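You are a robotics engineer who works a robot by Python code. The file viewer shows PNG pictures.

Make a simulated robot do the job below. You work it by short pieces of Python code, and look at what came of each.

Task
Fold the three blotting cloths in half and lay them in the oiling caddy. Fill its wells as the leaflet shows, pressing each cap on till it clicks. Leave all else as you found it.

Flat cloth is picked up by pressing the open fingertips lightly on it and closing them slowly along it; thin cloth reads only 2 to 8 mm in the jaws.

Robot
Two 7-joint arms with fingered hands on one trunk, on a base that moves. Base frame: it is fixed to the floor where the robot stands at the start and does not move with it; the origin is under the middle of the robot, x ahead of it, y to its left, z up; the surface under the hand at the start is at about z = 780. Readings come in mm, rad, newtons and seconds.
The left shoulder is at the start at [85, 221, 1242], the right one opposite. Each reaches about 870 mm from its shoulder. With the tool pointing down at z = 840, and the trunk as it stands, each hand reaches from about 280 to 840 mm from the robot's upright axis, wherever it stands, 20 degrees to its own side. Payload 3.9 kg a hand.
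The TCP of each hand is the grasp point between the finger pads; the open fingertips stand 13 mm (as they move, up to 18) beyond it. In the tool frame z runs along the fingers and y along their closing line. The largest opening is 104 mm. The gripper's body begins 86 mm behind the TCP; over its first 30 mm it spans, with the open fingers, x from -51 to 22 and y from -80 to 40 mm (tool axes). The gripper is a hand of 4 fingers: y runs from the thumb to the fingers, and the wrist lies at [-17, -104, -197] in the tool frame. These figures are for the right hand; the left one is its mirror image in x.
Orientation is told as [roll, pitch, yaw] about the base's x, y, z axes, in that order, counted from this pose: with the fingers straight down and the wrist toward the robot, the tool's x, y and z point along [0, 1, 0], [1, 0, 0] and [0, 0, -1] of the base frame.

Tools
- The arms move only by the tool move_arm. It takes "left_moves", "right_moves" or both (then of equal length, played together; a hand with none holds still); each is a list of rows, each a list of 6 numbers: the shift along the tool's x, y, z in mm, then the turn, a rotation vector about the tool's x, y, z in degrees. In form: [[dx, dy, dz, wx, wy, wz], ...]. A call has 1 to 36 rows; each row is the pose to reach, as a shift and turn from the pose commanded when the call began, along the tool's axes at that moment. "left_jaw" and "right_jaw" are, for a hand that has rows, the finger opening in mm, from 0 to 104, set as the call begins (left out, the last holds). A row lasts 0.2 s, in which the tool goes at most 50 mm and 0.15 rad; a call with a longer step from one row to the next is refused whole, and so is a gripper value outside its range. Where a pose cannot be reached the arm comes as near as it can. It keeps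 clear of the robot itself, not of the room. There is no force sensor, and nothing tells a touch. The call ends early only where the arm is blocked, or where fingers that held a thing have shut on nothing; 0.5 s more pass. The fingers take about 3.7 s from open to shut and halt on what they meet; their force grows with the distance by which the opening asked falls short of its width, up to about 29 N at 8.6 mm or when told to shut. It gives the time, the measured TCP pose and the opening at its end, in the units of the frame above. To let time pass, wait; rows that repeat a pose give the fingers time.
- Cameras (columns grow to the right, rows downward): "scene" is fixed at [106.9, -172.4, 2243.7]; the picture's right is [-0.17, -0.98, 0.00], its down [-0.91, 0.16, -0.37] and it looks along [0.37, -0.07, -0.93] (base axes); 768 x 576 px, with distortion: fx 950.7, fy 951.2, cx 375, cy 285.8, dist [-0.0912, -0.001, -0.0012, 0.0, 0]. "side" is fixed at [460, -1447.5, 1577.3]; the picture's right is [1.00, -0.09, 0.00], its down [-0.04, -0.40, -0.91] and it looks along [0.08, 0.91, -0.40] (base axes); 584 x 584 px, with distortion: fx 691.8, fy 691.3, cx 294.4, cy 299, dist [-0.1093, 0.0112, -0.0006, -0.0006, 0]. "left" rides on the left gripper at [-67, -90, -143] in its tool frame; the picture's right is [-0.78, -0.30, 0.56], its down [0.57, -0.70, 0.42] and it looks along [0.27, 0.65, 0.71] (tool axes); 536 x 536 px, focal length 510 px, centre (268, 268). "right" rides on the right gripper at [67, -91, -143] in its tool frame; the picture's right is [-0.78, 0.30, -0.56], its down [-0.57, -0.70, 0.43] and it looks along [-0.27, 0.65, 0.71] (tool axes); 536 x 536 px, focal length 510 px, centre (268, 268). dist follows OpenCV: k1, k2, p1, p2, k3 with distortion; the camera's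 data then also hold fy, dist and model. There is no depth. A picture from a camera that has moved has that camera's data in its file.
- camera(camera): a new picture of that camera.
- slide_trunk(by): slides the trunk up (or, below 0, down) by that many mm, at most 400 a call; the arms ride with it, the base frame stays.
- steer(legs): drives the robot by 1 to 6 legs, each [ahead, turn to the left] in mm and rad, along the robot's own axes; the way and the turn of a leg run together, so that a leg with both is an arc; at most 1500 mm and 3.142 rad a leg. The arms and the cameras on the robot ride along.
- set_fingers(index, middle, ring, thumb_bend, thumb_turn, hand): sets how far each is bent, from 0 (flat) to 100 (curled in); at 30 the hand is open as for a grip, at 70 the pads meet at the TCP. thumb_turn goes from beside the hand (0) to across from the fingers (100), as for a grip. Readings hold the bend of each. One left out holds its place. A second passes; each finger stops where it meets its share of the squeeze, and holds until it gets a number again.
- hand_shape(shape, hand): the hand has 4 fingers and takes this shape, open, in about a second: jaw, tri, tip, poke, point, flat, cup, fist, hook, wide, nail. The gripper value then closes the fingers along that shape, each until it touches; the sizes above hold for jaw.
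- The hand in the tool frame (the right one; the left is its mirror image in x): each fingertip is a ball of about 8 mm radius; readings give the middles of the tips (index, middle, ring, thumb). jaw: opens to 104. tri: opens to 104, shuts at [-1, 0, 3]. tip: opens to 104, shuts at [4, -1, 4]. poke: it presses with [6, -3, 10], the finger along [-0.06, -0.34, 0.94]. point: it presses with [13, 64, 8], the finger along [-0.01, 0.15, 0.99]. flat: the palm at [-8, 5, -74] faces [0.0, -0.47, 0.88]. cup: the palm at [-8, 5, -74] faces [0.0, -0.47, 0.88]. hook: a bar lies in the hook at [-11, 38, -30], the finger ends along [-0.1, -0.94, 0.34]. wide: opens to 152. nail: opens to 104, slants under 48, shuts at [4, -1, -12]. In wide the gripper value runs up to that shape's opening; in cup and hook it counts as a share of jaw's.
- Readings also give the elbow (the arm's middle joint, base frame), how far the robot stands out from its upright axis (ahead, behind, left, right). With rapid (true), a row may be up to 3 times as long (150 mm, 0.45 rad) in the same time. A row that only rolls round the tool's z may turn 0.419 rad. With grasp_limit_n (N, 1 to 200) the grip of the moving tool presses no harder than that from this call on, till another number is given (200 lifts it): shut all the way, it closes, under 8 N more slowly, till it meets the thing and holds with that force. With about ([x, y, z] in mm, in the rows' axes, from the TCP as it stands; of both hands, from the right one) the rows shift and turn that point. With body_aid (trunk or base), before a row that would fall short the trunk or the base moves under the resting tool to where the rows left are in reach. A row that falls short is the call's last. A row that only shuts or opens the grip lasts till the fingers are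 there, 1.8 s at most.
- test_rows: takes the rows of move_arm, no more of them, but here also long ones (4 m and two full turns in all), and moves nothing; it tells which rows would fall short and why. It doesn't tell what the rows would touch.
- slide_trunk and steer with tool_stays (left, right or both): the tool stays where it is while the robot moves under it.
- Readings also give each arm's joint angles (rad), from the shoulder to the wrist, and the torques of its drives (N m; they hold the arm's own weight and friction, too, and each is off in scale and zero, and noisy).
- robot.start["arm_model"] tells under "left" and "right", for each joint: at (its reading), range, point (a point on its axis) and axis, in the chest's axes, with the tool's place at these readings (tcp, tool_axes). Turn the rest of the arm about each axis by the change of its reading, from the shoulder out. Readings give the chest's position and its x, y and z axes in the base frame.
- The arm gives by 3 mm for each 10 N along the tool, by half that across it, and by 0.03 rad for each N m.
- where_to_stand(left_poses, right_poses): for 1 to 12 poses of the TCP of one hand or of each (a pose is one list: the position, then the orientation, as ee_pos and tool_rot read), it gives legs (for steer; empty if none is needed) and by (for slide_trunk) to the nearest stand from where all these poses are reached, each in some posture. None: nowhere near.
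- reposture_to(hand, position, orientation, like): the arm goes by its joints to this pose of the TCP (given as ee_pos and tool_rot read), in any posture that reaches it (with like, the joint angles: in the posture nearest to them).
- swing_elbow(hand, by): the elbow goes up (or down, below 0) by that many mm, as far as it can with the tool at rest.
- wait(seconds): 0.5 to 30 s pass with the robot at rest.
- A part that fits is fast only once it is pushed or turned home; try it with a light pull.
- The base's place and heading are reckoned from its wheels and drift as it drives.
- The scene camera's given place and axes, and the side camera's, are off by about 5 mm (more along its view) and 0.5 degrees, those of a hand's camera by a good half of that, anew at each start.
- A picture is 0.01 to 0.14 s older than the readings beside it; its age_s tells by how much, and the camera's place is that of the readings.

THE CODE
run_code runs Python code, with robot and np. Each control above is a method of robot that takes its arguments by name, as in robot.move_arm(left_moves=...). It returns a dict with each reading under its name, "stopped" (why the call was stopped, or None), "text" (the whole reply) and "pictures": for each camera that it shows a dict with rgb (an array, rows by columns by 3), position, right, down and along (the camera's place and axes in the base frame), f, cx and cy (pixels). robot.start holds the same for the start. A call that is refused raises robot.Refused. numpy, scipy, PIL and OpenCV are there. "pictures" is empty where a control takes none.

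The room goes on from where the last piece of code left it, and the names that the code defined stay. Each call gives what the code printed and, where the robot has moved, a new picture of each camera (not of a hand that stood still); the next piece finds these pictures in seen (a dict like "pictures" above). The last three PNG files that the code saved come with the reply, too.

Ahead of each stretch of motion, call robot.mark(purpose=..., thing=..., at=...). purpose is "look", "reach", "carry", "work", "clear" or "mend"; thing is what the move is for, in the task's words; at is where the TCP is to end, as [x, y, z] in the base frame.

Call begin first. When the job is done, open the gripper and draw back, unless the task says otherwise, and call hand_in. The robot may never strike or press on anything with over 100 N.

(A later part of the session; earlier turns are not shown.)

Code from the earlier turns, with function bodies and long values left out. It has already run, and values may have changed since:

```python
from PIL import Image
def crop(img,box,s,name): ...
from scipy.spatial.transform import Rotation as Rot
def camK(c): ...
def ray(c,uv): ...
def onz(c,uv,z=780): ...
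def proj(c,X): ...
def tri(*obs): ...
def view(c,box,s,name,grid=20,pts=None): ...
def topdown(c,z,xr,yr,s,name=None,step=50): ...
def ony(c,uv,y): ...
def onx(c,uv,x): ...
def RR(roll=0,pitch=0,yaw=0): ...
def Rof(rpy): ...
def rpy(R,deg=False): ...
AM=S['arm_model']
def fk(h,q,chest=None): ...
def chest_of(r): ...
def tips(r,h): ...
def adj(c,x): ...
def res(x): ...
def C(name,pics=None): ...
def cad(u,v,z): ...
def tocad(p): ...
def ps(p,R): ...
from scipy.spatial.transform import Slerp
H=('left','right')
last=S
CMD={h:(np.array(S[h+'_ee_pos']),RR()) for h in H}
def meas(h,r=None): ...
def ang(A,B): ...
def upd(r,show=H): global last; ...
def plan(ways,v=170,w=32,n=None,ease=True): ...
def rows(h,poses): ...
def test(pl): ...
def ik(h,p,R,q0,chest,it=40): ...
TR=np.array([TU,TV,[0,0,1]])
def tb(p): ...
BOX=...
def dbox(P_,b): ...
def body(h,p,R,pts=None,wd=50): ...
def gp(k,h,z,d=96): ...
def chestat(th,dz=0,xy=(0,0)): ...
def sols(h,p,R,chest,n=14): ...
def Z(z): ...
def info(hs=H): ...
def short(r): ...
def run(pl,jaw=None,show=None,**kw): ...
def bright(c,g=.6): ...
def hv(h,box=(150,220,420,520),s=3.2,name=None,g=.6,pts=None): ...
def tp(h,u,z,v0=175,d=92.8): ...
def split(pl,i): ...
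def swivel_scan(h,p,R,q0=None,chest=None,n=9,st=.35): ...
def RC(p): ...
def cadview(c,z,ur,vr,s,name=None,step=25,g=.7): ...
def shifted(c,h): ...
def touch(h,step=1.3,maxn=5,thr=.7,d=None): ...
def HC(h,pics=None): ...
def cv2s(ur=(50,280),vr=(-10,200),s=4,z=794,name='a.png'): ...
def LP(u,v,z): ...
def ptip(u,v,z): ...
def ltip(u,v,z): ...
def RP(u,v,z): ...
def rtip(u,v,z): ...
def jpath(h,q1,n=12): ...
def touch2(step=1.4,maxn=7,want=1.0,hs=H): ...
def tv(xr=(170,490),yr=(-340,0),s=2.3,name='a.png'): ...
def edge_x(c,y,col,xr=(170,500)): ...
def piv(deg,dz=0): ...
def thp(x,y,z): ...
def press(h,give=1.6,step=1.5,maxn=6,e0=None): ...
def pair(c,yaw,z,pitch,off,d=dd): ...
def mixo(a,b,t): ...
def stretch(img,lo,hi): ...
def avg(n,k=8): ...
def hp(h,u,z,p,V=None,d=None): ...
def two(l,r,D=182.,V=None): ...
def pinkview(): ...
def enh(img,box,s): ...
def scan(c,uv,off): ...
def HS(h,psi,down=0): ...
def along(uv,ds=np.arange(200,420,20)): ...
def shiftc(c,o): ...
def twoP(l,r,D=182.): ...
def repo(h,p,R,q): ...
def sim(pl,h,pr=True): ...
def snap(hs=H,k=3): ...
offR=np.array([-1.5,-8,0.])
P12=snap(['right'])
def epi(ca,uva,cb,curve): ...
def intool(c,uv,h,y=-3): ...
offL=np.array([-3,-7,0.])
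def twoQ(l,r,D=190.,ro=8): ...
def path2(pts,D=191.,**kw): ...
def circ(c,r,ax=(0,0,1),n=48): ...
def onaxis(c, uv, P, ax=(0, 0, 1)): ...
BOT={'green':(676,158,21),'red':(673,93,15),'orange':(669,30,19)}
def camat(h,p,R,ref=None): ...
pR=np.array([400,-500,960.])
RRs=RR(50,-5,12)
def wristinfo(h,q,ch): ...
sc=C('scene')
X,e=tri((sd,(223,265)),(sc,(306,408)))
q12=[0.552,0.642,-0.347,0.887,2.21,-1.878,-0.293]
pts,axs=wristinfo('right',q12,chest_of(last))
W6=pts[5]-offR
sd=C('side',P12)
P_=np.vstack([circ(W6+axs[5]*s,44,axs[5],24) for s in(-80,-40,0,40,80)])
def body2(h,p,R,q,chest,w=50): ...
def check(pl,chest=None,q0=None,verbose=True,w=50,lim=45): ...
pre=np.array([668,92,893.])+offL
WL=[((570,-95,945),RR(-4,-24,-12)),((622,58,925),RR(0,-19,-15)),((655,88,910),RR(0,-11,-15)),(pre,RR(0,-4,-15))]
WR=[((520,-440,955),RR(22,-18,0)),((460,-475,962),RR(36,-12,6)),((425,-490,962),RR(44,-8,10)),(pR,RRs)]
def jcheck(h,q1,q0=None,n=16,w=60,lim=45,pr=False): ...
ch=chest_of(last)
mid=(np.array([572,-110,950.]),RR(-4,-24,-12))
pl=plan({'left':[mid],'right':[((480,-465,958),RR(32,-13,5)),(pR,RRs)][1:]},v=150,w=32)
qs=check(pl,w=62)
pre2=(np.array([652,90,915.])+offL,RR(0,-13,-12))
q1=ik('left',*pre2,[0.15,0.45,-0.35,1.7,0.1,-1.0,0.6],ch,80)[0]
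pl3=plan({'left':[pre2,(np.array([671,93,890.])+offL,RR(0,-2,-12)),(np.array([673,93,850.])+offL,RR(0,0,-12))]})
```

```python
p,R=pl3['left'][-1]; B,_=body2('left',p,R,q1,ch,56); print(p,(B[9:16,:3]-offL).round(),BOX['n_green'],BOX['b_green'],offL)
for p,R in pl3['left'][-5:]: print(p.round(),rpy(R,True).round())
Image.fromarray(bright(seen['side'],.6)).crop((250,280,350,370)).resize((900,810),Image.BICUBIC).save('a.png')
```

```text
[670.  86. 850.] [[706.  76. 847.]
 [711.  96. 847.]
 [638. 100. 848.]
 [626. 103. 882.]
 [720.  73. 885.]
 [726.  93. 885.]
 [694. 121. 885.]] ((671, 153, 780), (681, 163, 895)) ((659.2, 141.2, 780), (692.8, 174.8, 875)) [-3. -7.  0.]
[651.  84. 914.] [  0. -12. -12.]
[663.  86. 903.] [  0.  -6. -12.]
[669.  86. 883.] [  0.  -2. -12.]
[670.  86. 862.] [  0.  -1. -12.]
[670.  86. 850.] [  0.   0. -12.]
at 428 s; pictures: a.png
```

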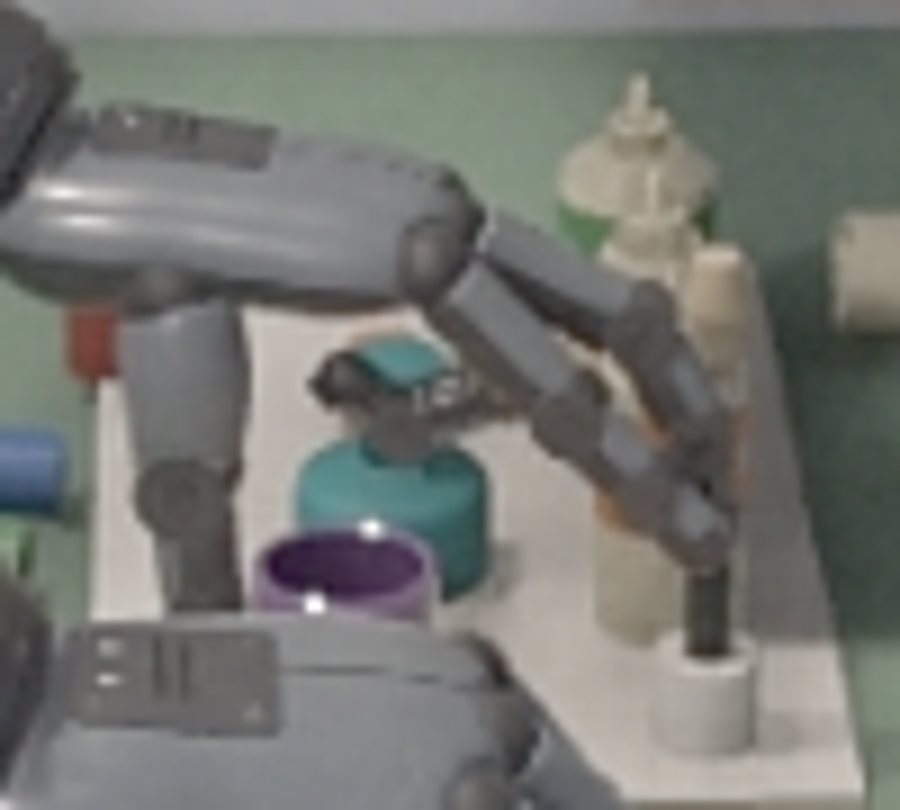

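```python
BOX['cabinet']=((517.4,25.1,1163),(847.4,470.1,1497));BOX['handle']=((473.4,55.1,1198),(517.4,73.1,1340));BOX['shelf']=((612,-413.6,1163),(848,20,1500))
BOX['lwall']=((-1000,500,0),(2000,2000,2500));BOX['caddy']=((495,-545,780),(760,-80,817))
def addbox(k,x,y,r,top):
    c=TR@np.array([x,y,0.]);BOX[k]=((c[0]-r,c[1]-r,780),(c[0]+r,c[1]+r,top))
for k,(x,y,r) in BOT.items(): addbox('b_'+k,x,y,r*.85,875);addbox('n_'+k,x,y,5,895)
addbox('brush',670.5,-37,9,930);addbox('teal',598,63,15,853);addbox('tealb',598,63,24,822);addbox('cup',577,-17,21,836)
mid=(np.array([565,-60,952.]),RR(-4,-24,-12))
pl=plan({'left':[mid],'right':[(pR,RRs)]},v=150,w=32)
qs=check(pl,w=62)
pre2=(np.array([650,90,917.])+offL,RR(0,-14,-12))
q1=ik('left',*pre2,[0.1,0.45,-0.35,1.8,0.1,-1.0,0.6],ch,80)[0]
jcheck('left',q1,qs['left'],w=62)
check({'left':pl3['left'][-5:]},q0={'left':q1},w=56);
```

```text
left N 11 ikerr 0.2 jm 0.51 q [0.27, 0.72, -0.92, 2.01, -0.38, -1.12, 1.41] elb [ 273.  327. 1068.] ezmax 1068 {}
right N 11 ikerr 0.1 jm 0.57 q [0.33, 0.96, -0.11, 1.18, 2.04, -1.44, -0.48] elb [  40. -483. 1138.] ezmax 1138 {}
arm-arm (73, 0)
left q1 [0.04, 0.48, -0.31, 1.87, -0.01, -0.97, 0.62] elb [ 207.  300. 1026.] arm-arm 219 {'cabinet': (29, 11, 16), 'brush': (19, 7, 9), 'b_red': (39, 15, 10), 'n_red': (21, 15, 10), 'n_orange': (31, 13, 9)}
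[[565.0, -60.0, 952.0], [587.0, -42.0, 951.0], [607.0, -18.0, 947.0], [624.0, 11.0, 940.0], [638.0, 45.0, 930.0], [647.0, 83.0, 917.0]]
left N 5 ikerr 0.1 jm 0.67 q [0.23, 0.48, -0.35, 1.57, 0.21, -1.05, 0.54] elb [ 259.  279. 1037.] ezmax 1039 {'cabinet': (29, 1, 16), 'teal': (24, 4, 11), 'b_green': (6, 4, 15), 'n_green': (20, 3, 15), 'b_red': (6, 4, 15), 'n_red': (14, 3, 15), 'b_orange': (27, 2, 9), 'n_orange': (38, 0, 9), 'tealb': (24, 4, 11)}
arm-arm (329, 0)
at 428 s; pictures: none, as the robot has not moved
```

```python
robot.mark(purpose='reach',thing='red bottle',at=[670,86,850])
run(pl,jaw={'left':58,'right':50})
repo('left',*pre2,q1)
P21=snap(H,2)
c=HC('left',P21)
def botpts(x,y,r,z0=786,n=28):
    return np.vstack([circ((x,y,z0+h),rr,n=n) for h,rr in[(0,r),(38,r),(73,r),(97,8)]]+[np.array([[x,y,z0+108]])])
pts=np.vstack([botpts(*b) for b in BOT.values()])
view(bright(c,.7),(130,180,536,536),2.6,'a.png',20,proj(shiftc(c,offL),pts))
view(bright(P21['side'],.7),(260,220,390,360),6,'b.png',10,proj(C('side',P21),tips(last,'left')-offL))
```

```text
t=431.8 left [564.7 -60.2 951.2] [ -4.1 -23.8 -11.9] w 58.6 err [-0.3 -0.2 -0.8] 0.25 elb [274.1, 327.1, 1068.0]
t=431.8 right [ 399.3 -499.8  960. ] [50.  -5.1 12. ] w 48.0 err [-0.7  0.2  0. ] 0.1 elb [38.9, -482.2, 1134.0]
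t=433.3 left [647.   82.7 916.8] [ -0.2 -14.2 -12.2] w 58.6 err [ 0.  -0.3 -0.2] 0.4 elb [203.9, 297.9, 1024.2]
[0.035, 0.464, -0.3, 1.869, -0.005, -0.96, 0.606]
at 433 s; pictures: scene, right, left, side, a.png, b.png
```

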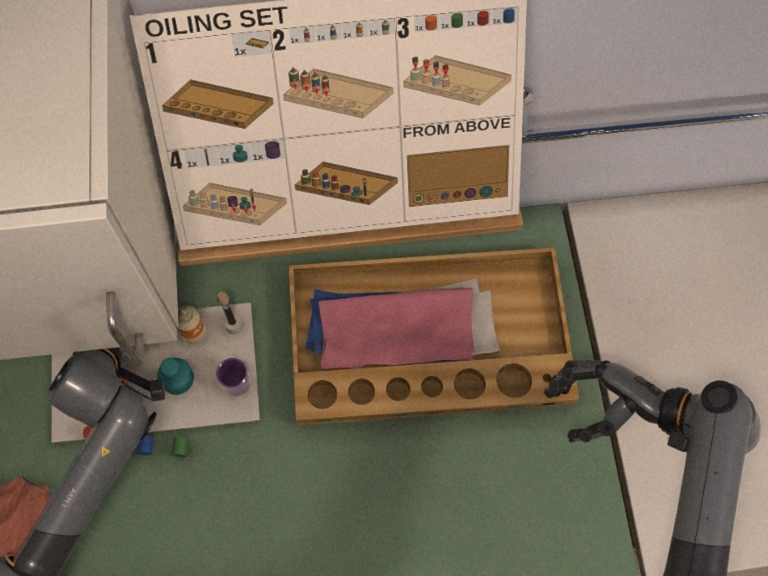

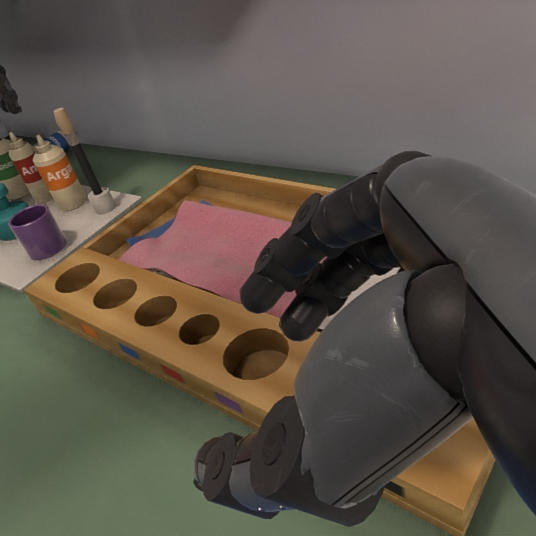

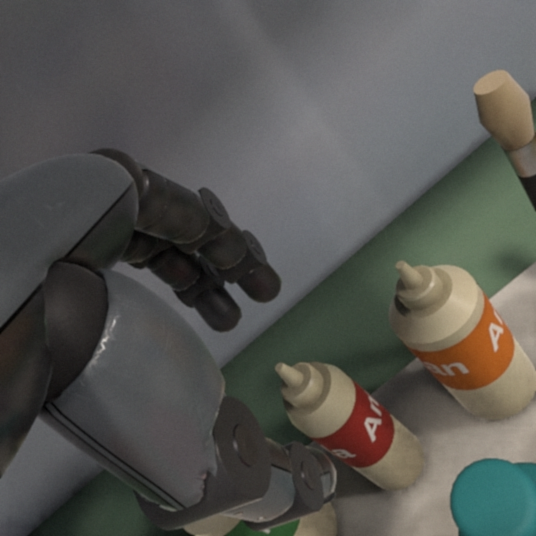

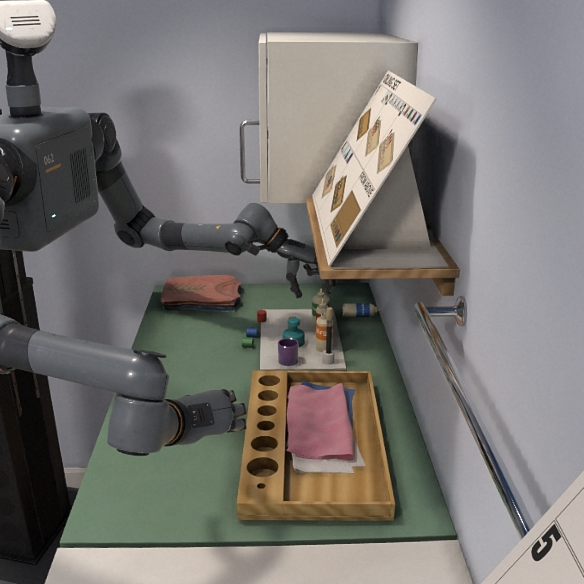

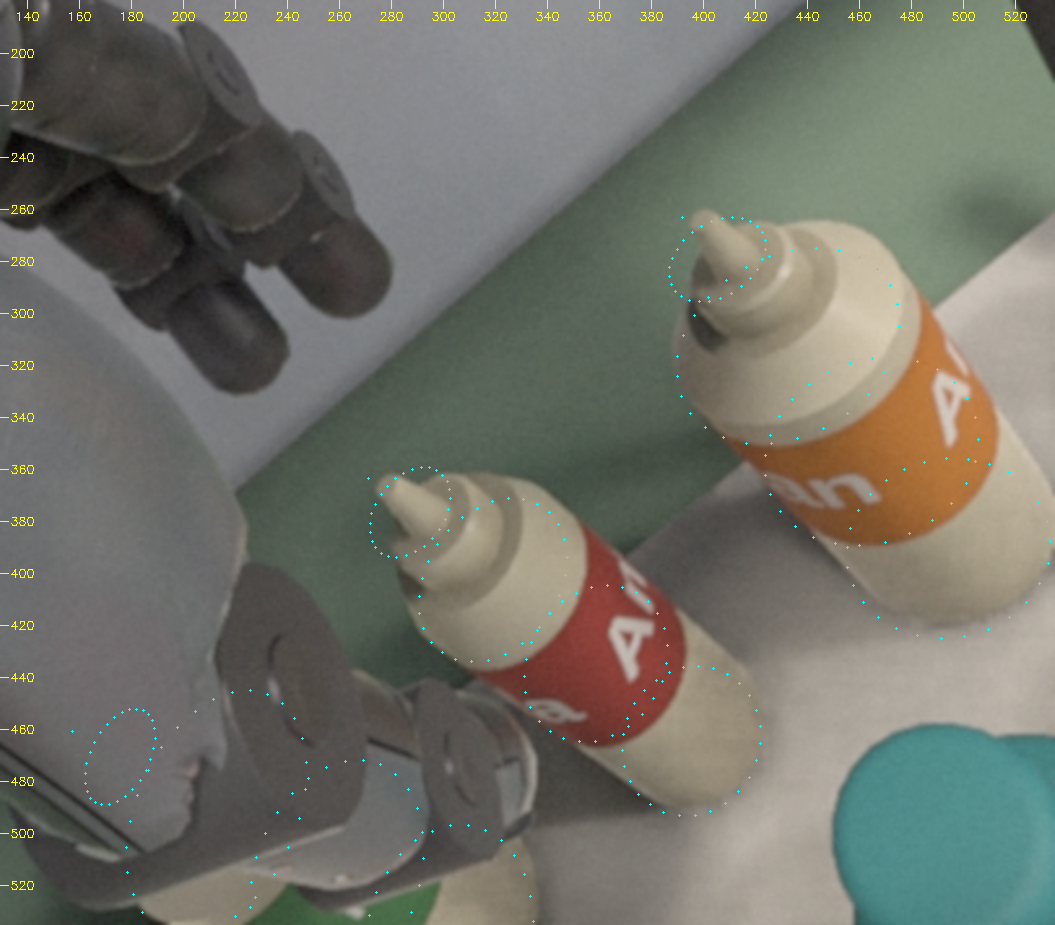

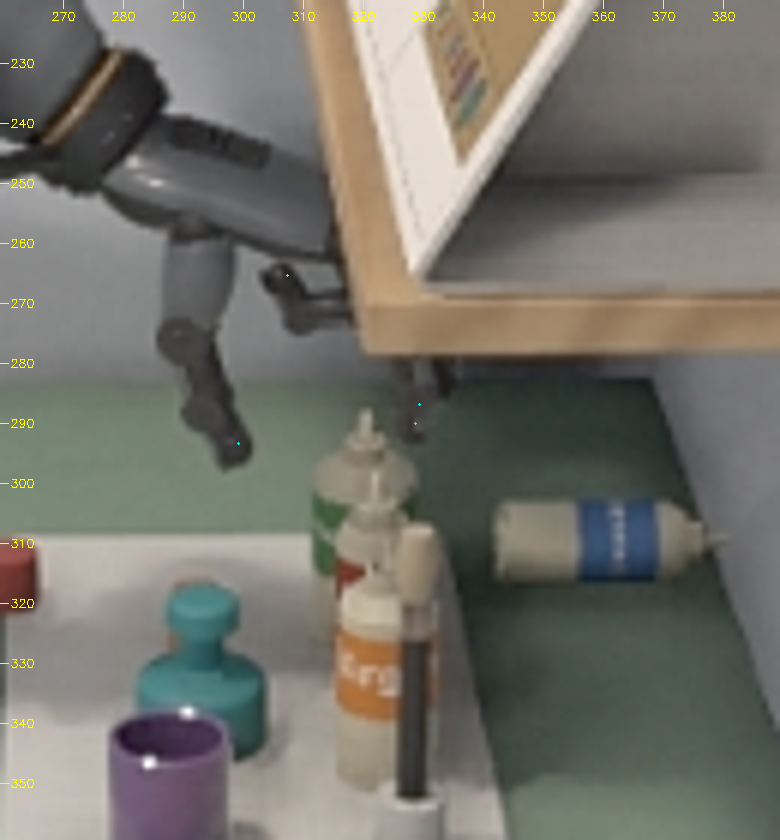

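```python
from scipy.optimize import least_squares
from scipy.ndimage import map_coordinates, gaussian_filter
def edges(c,X,N,rng_=6,chan=None,sign=0,thr=3):
    """X: 3D points, N: 3D points slightly outward; find strongest edge along the projected normal"""
    img=c['rgb'].astype(float)
    uv=proj(c,X);n=proj(c,N)-uv
    t=np.gradient(uv,axis=0);t/=np.linalg.norm(t,axis=1)[:,None];nn=np.c_[t[:,1],-t[:,0]];nn*=np.sign((nn*n).sum(1))[:,None]
    s=np.arange(-rng_,rng_+.01,.25);out=[]
    G=[gaussian_filter(img[...,k],.8) for k in range(3)]
    for p,d,tt in zip(uv,nn,t):
        prof=0
        for o in(-1,0,1):
            q=p+o*tt+s[:,None]*d;prof=prof+np.stack([map_coordinates(g,[q[:,1],q[:,0]],order=1,mode='nearest') for g in G],1)/3
        g=np.gradient(prof,.25,axis=0)
        m=np.linalg.norm(g,axis=1) if chan is None else g@np.array(chan)
        i=m[2:-2].argmax()+2
        out.append((*(p+s[i]*d),m[i],s[i]))
    return np.array(out)
def arc(cn,r,a0,a1,n=24):
    t=np.radians(np.linspace(a0,a1,n));return np.array(cn,float)+r*np.c_[np.cos(t),np.sin(t),0*t]
def fitcirc(c,uv,z,r=None):
    X=np.array([onz(c,p,z) for p in uv])[:,:2]
    f=lambda a:np.linalg.norm(X-a[:2],axis=1)-(a[2] if r is None else r)
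    a0=np.r_[X.mean(0),15] 
    if r is not None or True:
        A=np.c_[2*X,np.ones(len(X))];s=np.linalg.lstsq(A,(X**2).sum(1),rcond=None)[0];a0=np.r_[s[:2],np.sqrt(s[2]+s[:2]@s[:2])]
    o=least_squares(f,a0,loss='soft_l1',f_scale=.3);return np.r_[o.x[:2],o.x[2] if r is None else r],np.median(np.abs(o.fun))
def findcirc(c,cn,r,a0,a1,rng_=6,chan=None,fixr=False,n=30,it=2):
    cn=np.array(cn,float);r0=r
    for k in range(it):
        E=edges(c,arc(cn,r,a0,a1,n),arc(cn,r+1,a0,a1,n),rng_ if k==0 else 2.5,chan)
        a,res=fitcirc(c,E[:,:2],cn[2],r0 if fixr else None);cn[:2]=a[:2];r=a[2]
    return cn,r,res,E[:,:2]
c=HC('left',P21);allE=[]
for k in('red','orange'):
    x,y,r=BOT[k];p=np.array([x,y,0])+offL
    for z,nm in[(786+37,'label low'),(786+72,'label top')]:
        cn,rr,res,E=findcirc(c,p+Z(z),r,125,255,7,chan=(-0.2,0.5,0.7) if nm=='label low' else (0.2,-0.5,-0.7));allE.append(E);print(k,nm,cn.round(1),round(rr,1),round(res,2))
print('tips',onz(c,(279.5,366),892),onz(c,(400.5,264.5),892),onz(c,(279.5,366),889),onz(c,(400.5,264.5),889))
view(bright(c,.7),(260,240,536,510),3.6,'a.png',20,np.vstack(allE))
```

```text
red label low [668.5  84.1 823. ] 15.8 0.07
red label top [668.6  84.4 858. ] 16.2 0.04
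orange label low [665.3  20.7 823. ] 19.9 0.03
orange label top [665.2  21.1 858. ] 19.9 0.03
tips [667.7  84.1 892. ] [664.2  21.1 892. ] [671.   84.9 889. ] [667.5  20.6 889. ]
at 433 s; pictures: a.png
```

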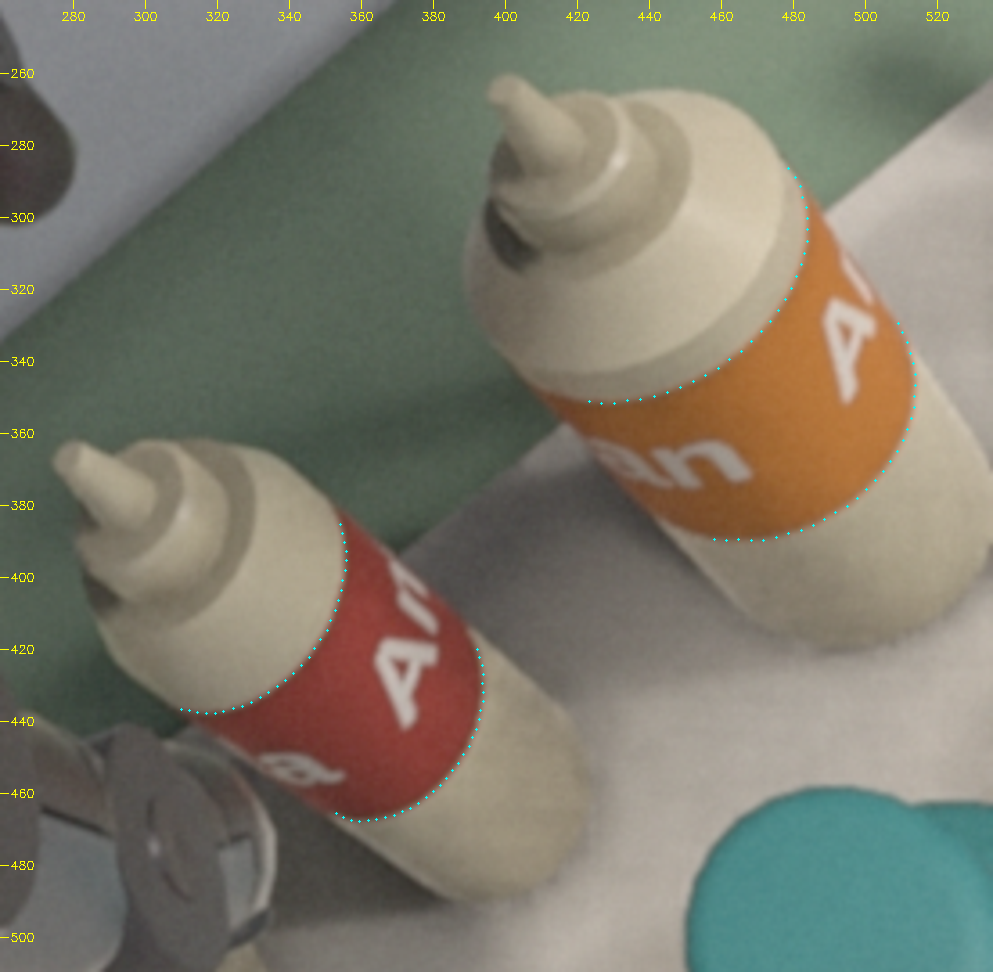

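```python
print(proj(c,tips(last,'left')).round())
Rb=RR(0,0,-12);g=np.array([668.5,84.3,850.])
pl=plan({'left':[(g+[-3,0,42],RR(0,-3,-12)),(g+Z(15),Rb),(g,Rb)]},v=90,w=25)
check(pl,w=52)
robot.mark(purpose='reach',thing='red bottle',at=[float(x) for x in g])
run(pl,jaw=50)
def grip(h,n=12,rows_=1):
    r=run({h:[CMD[h]]*rows_},jaw=0,grasp_limit_n=n);info([h]);return r
def centre3(h,rad):
    t=np.array(last[h+'_fingertips'])[[0,1,3]]
    A=np.c_[2*t[:,:2],np.ones(3)];s=np.linalg.solve(A,(t[:,:2]**2).sum(1));return np.r_[s[:2],np.sqrt(s[2]+s[:2]@s[:2])].round(1)
P22=snap(['left'],1);c=HC('left',P22)
view(bright(c,.7),(130,200,460,536),3,'a.png',20,proj(c,botpts(668.5,84.3,16)))
```

```text
[[258. 277.]
 [218. 307.]
 [ 77. 385.]
 [302. 472.]]
left N 7 ikerr 0.2 jm 0.66 q [0.22, 0.46, -0.34, 1.57, 0.2, -1.05, 0.53] elb [ 257.  275. 1035.] ezmax 1037 {'cabinet': (31, 1, 16), 'teal': (23, 5, 11), 'b_green': (8, 6, 15), 'n_green': (21, 4, 15), 'b_red': (4, 6, 15), 'n_red': (12, 4, 15), 'b_orange': (24, 3, 9), 'n_orange': (36, 1, 9), 'tealb': (23, 6, 11)}
arm-arm (329, 0)
t=435.0 left [668.2  83.8 849.8] [ -0.1   0.  -12. ] w 49.6 err [-0.3 -0.5 -0.2] 0.12 elb [256.0, 274.0, 1035.1]
at 435 s; pictures: scene, left, side, a.png
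```

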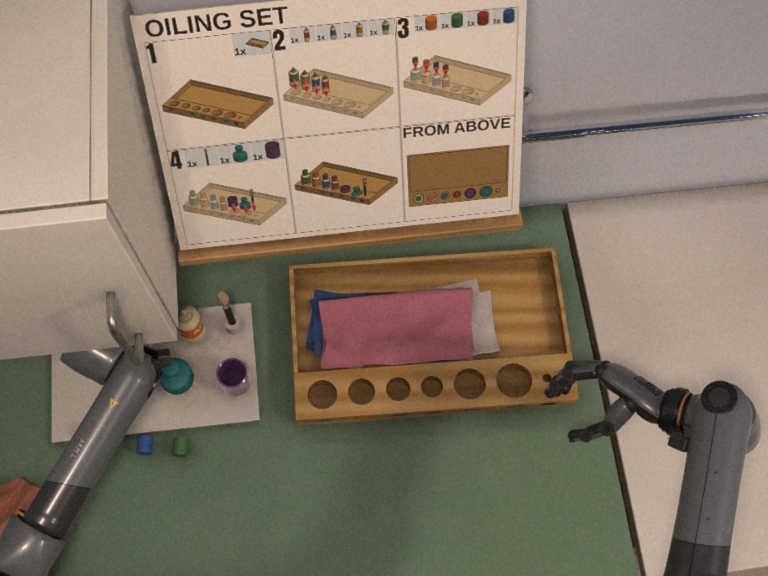

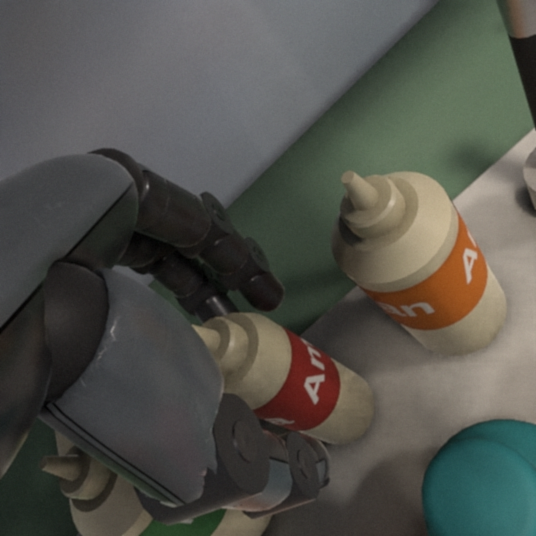

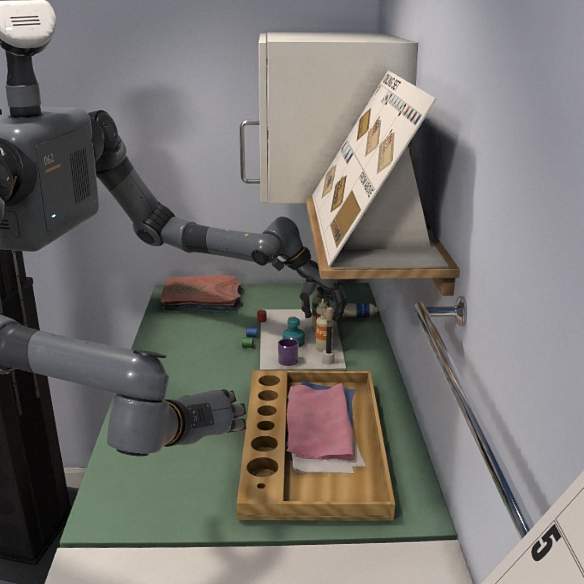

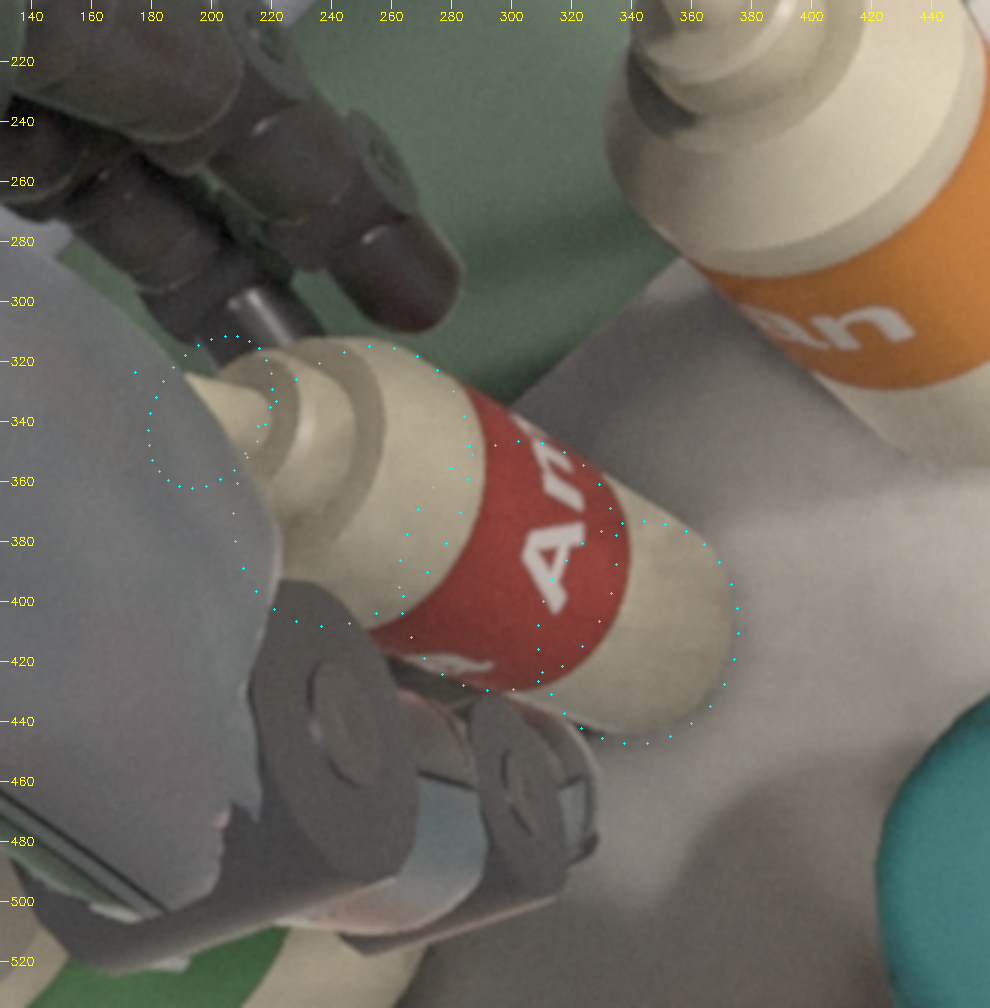

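```python
print('green tip',onz(c,(46,465),891.3),'orange tip',onz(c,(348,177),891.3))
grip('left',12);print(centre3('left',16))
P23=snap(['left'],1);c=HC('left',P23)
view(bright(c,.7),(130,200,460,536),3,'a.png',20,proj(c,botpts(668.5,84.3,16)))
```

```text
green tip [668.2 144.6 891.3] orange tip [663.   21.5 891.3]
t=436.9 left [668.   84.1 849.7] [ -0.1   0.  -12. ] w 23.6 err [-0.5 -0.2 -0.3] 0.12 elb [256.0, 275.1, 1034.9]
left [[-7.4, 19.2, 4.0], [10.2, 18.2, 4.4], [30.7, -7.3, -58.9], [-0.4, -22.8, 3.2]] [62.0, 62.0, 98.0, 60.0, 100.0] tq [12.61, 3.42, 4.35, 8.02, -1.17, 0.74, -0.02]
[ 0.3 -1.1 21.7]
at 437 s; pictures: scene, left, side, a.png
```

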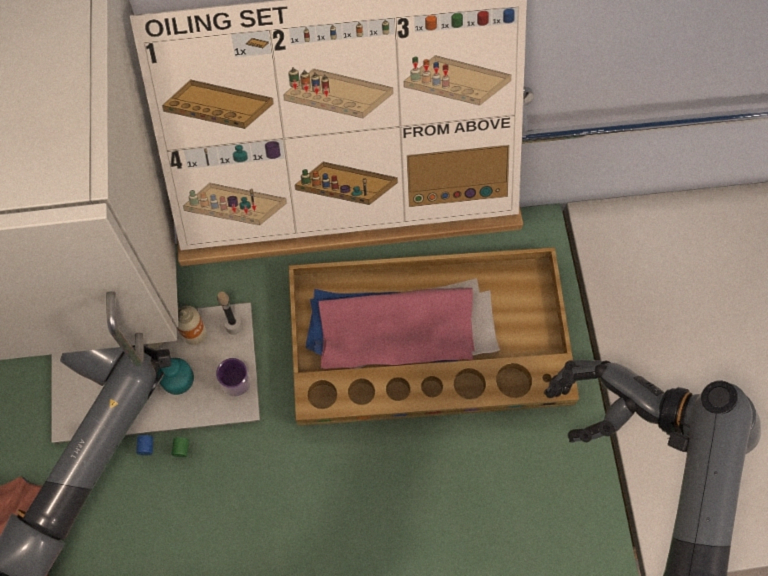

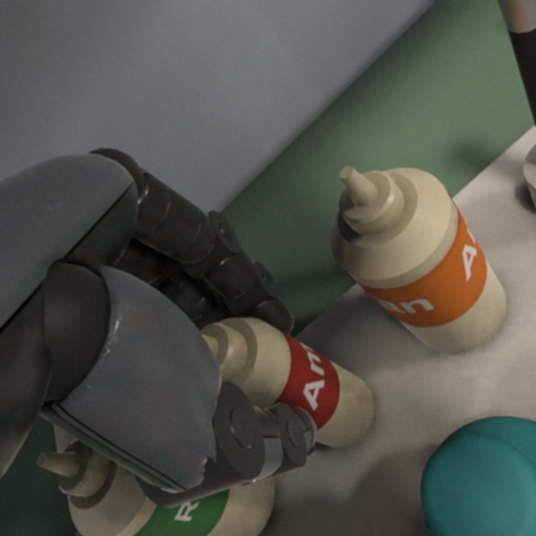

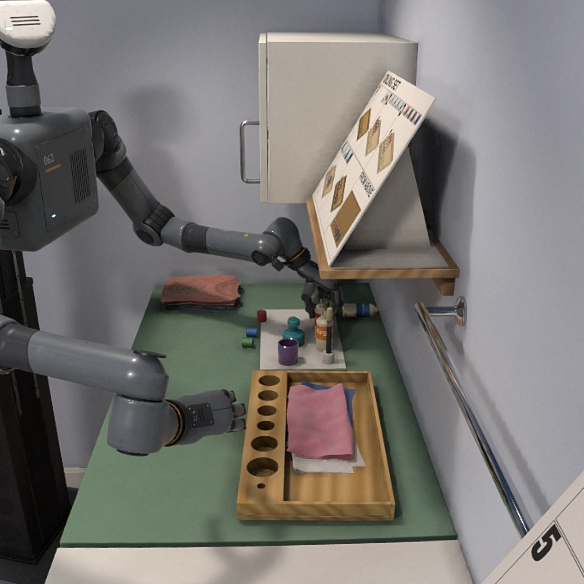

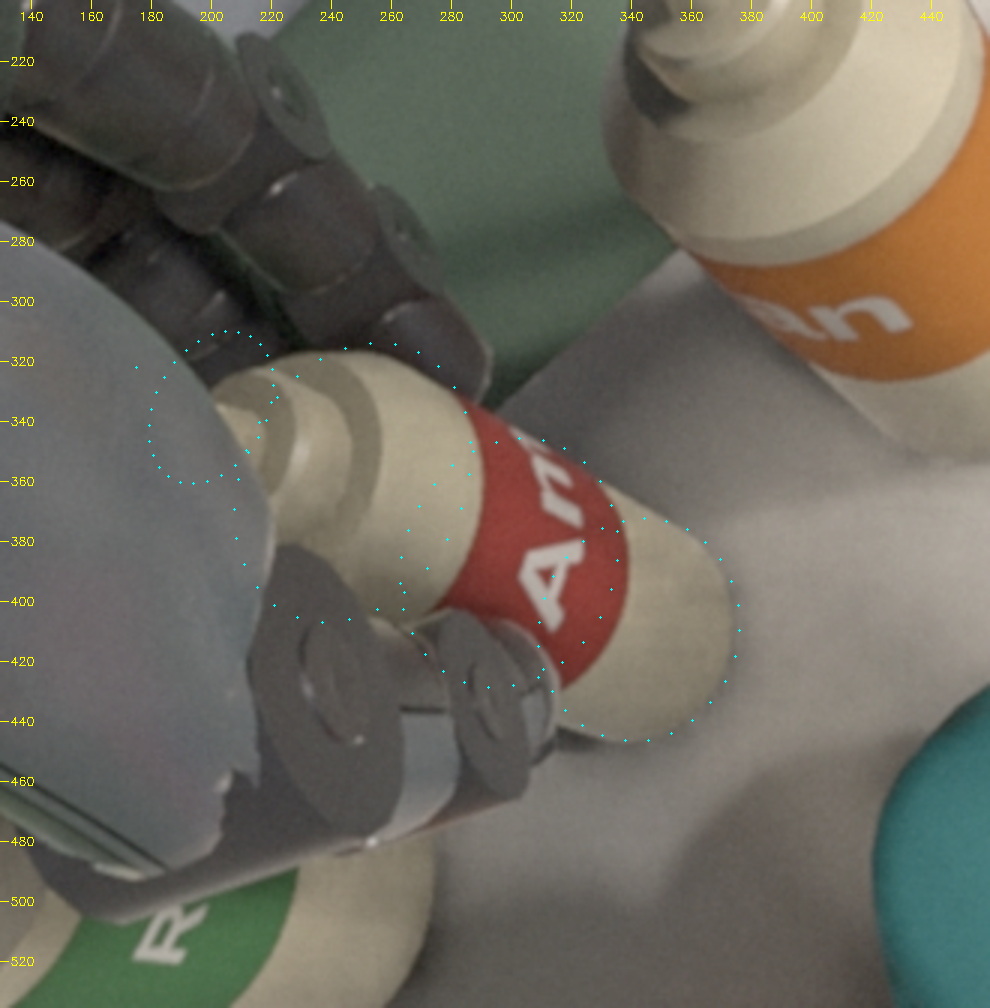

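```python
for k in('b_red','n_red'): BOX.pop(k)
Rw=RR(0,0,-25)
hov=cad(38,214.2,893)+np.array([-6,-5,0.])
WL=[(CMD['left'][0]+Z(20),Rb),((648,84,902),RR(0,-8,-12)),((605,68,928),RR(0,-15,-13)),((545,-40,932),RR(0,-10,-17)),((512,-240,915),RR(0,-2,-23)),(hov,Rw)]
pl=plan({'left':WL},v=150,w=30)
check(pl,w=30)
base=np.array([p+R@[0,0,64]-offL for p,R in pl['left']])
print({k:int((dbox(base,b)).min()-16) for k,b in BOX.items() if (dbox(base,b)).min()<50})
```

```text
left N 21 ikerr 0.2 jm 0.14 q [0.66, -0.27, -0.8, 1.03, -0.2, -1.2, 0.95] elb [ 262.   33. 1075.] ezmax 1075 {'cabinet': (31, 3, 16), 'teal': (31, 0, 11), 'b_green': (13, 0, 15), 'n_green': (21, 0, 15), 'b_orange': (22, 1, 9), 'n_orange': (32, 2, 9), 'tealb': (36, 0, 11)}
arm-arm (116, 20)
{'table': 0, 'caddy': -3, 'teal': -1, 'b_green': 32, 'b_orange': 21, 'cup': 16, 'tealb': 22}
at 437 s; pictures: none, as the robot has not moved
```

```python
WL=[(CMD['left'][0]+Z(22),Rb),((654,87,910),RR(0,-10,-12)),((612,76,940),RR(0,-19,-13)),((545,-35,938),RR(0,-12,-17)),((512,-240,915),RR(0,-2,-23)),(hov,Rw)]
pl=plan({'left':WL},v=150,w=30)
check(pl,w=30)
def basecheck(pl,h,L,r):
    P=[CMD[h]]+pl[h];b=np.array([p+R@[0,0,L]-(offL if h=='left' else offR) for p,R in P]);b=np.vstack([np.linspace(b[i],b[i+1],5) for i in range(len(b)-1)])
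    out={}
    for k,bx in BOX.items():
        Q=b@TR.T;dxy=np.linalg.norm(np.maximum(0,np.maximum(np.array(bx[0][:2])-Q[:,:2],Q[:,:2]-np.array(bx[1][:2]))),axis=1)-r
        d=np.maximum(dxy,Q[:,2]-bx[1][2]-3)
        if d.min()<40 and bx[0][2]<800: out[k]=int(d.min())
    print('load',out)
basecheck(pl,'left',64,16)
robot.mark(purpose='carry',thing='red bottle',at=[float(x) for x in hov-Z(37)])
run(pl);print(last['left_joint angles']);info(['left'])
P24=snap(H,3);c=HC('left',P24)
view(bright(c,.7),(200,260,536,536),3,'a.png',20)
view(bright(P24['right'],.7),(80,160,300,400),4,'b.png',20)
view(bright(P24['side'],.7),(230,340,310,450),9,'c.png',10)
```

```text
left N 21 ikerr 0.2 jm 0.13 q [0.65, -0.27, -0.78, 1.03, -0.21, -1.2, 0.94] elb [ 260.   31. 1074.] ezmax 1074 {'cabinet': (27, 3, 16), 'teal': (31, 0, 11), 'b_green': (14, 0, 15), 'n_green': (21, 0, 15), 'b_orange': (23, 0, 9), 'n_orange': (36, 0, 9), 'tealb': (36, 0, 11)}
arm-arm (116, 20)
load {'table': 3, 'caddy': 9, 'teal': 17, 'b_green': 32, 'b_orange': 20, 'n_orange': 35, 'cup': 33, 'tealb': 26}
t=441.8 left [ 501.9 -337.9  893. ] [ -0.1  -0.1 -25.1] w 22.6 err [-0.9 -0.4  0. ] 0.19 elb [326.1, 58.8, 1103.1]
[0.867, -0.044, -1.145, 1.129, 0.166, -1.218, 1.216]
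left [[-7.4, 19.2, 4.0], [10.2, 18.2, 4.4], [29.7, -5.6, -63.7], [-0.3, -21.7, 2.9]] [61.0, 62.0, 100.0, 60.0, 100.0] tq [14.68, -4.24, 5.39, 6.3, -1.46, 0.47, -0.01]
at 442 s; pictures: scene, left, side, a.png, b.png, c.png
```

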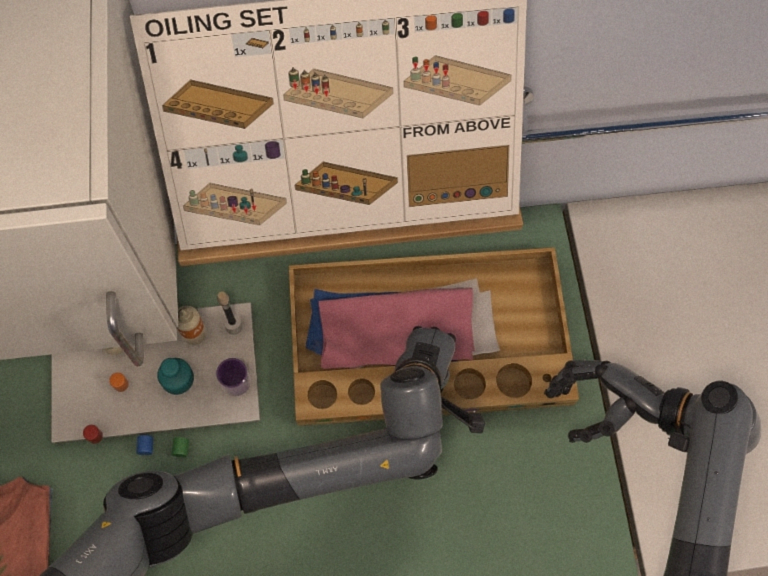

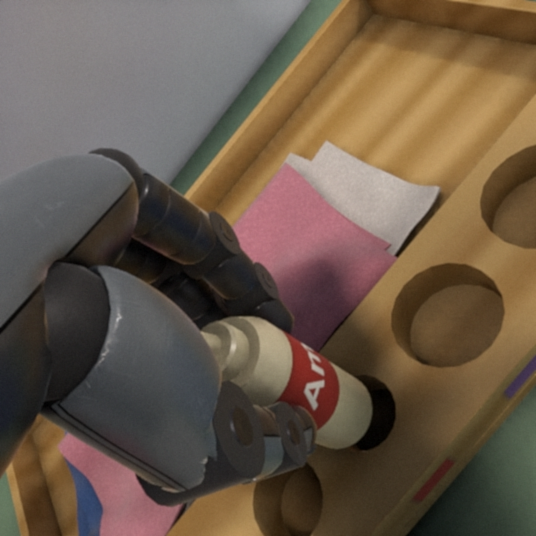

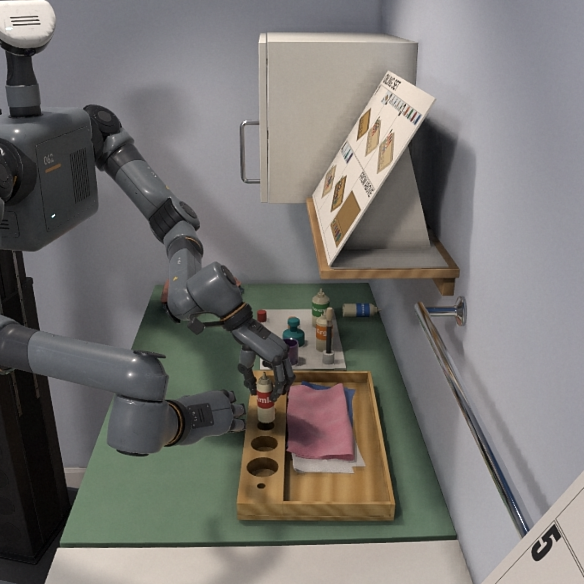

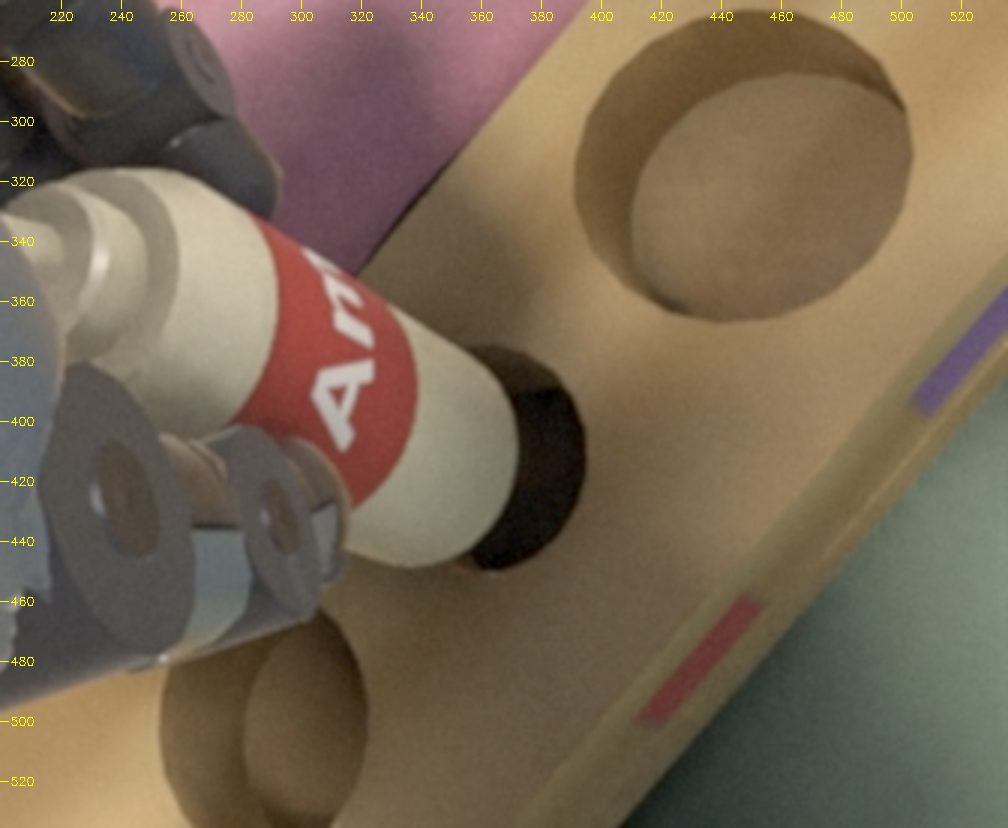

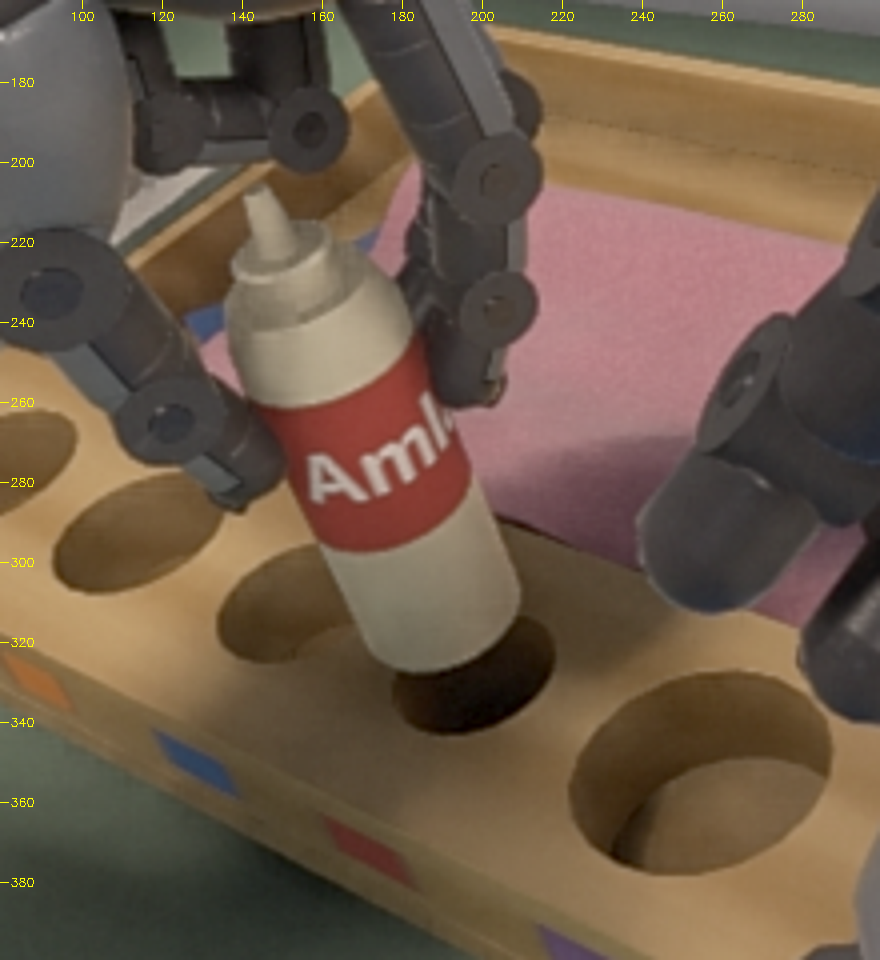

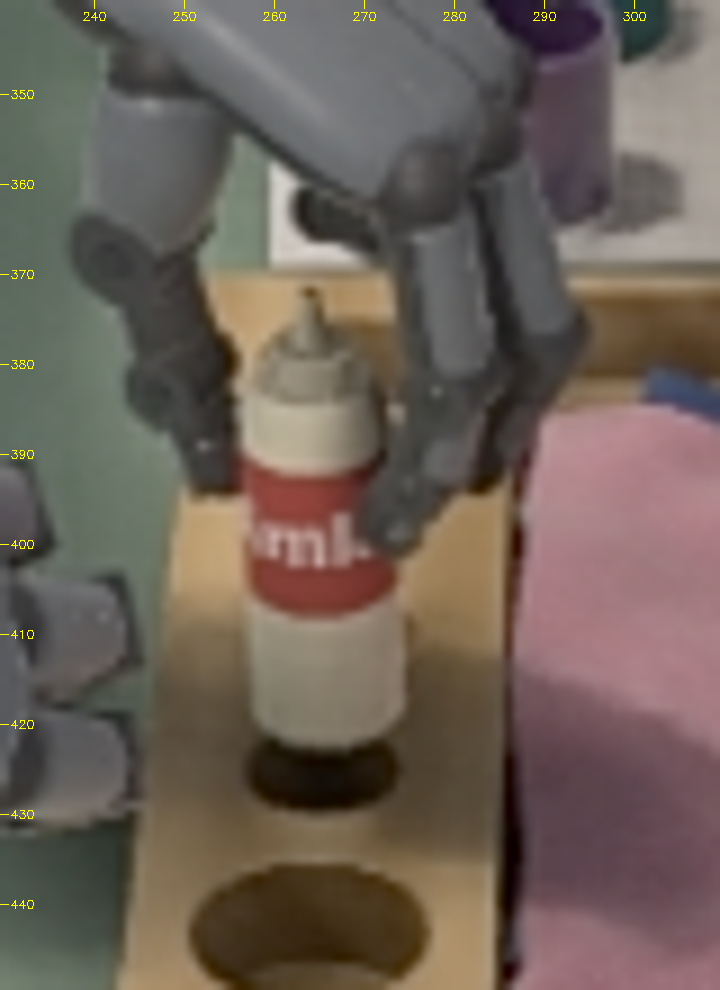

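```python
def azto(c,P): d=np.array(c['position'])-np.array(P);return np.degrees(np.arctan2(d[1],d[0]))
def relfit(P,wellv,wr,br,zb,p0,hcam=H,arcs=None,labchan=(-0.2,0.5,0.7),show=True,hs=(37,72)):
    """offset of the held bottle's axis from the well, per camera, for assumed base height zb"""
    res={}
    for h in hcam:
        c=shiftc(HC(h,P),offL if h=='left' else offR);W=cad(38,wellv,816.5);a=azto(c,W);A=(arcs or {}).get(h,{})
        w0,w1=A.get('well',(-70,70))
        cw,rw,e,E=findcirc(c,W,wr,a+w0,a+w1,A.get('rw',9),chan=(.4,.4,.4),fixr=False);Es=[E]
        o=[]
        for hh,sg in zip(hs,(1,-1)):
            l0,l1=A.get('lab',(-55,55))
            cb,rb,e2,E=findcirc(c,np.r_[p0[:2]+cw[:2]-W[:2],zb+hh],br,a+l0,a+l1,8,chan=np.array(labchan)*sg,fixr=True);Es.append(E);o.append((cb,e2,E))
        res[h]=(c,cw,o)
        print(h,'well',(cw-W)[:2].round(1),'r',round(rw,1),'e',round(e,2),[round(x[1],2) for x in o])
        if show:
            u,v=proj(c,W+Z(35))[0];box=(int(max(0,u-110)),int(max(0,v-100)),int(min(536,u+110)),int(min(536,v+100)))
            view(bright(c,.7),box,4,'a.png' if h=='left' else 'b.png',20,np.vstack(Es))
    for dz in(-3,0,3):
        s=[]
        for h in hcam:
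            c,cw,o=res[h];X=[fitcirc(c,E,zb+dz+hh,br)[0][:2] for (cb,e2,E),hh in zip(o,hs)]
            tilt=(X[1]-X[0])/(hs[1]-hs[0]);s.append(f"{h}: base-well {np.round(X[0]-tilt*hs[0]-cw[:2],1)} low-well {np.round(X[0]-cw[:2],1)} tilt {np.round(np.degrees(tilt),1)}")
        print('zb',zb+dz,' | '.join(s))
    return res
np.set_printoptions(precision=2,suppress=True)
res=relfit(P24,214.2,17,16,829,cad(38,214.2,0),arcs={'left':{'well':(-75,95),'lab':(-10,75)}})
```

```text
left well [-5.2 -0.8] r 16.8 e 0.08 [np.float64(0.13), np.float64(0.29)]
right well [2.3 4.9] r 17.3 e 0.06 [np.float64(0.05), np.float64(0.0)]
zb 826 left: base-well [22.3 29.5] low-well [1.1 4.1] tilt [-32.8 -39.4] | right: base-well [0.7 3.2] low-well [0.4 4. ] tilt [-0.4  1.2]
zb 829 left: base-well [20.6 28.8] low-well [-0.5  3.9] tilt [-32.7 -38.6] | right: base-well [-1.2  0.7] low-well [-2.   0.9] tilt [-1.1  0.3]
zb 832 left: base-well [18.9 28.1] low-well [-2.2  3.7] tilt [-32.7 -37.7] | right: base-well [-3.2 -1.9] low-well [-4.4 -2.3] tilt [-1.9 -0.6]
at 442 s; pictures: a.png, b.png
```

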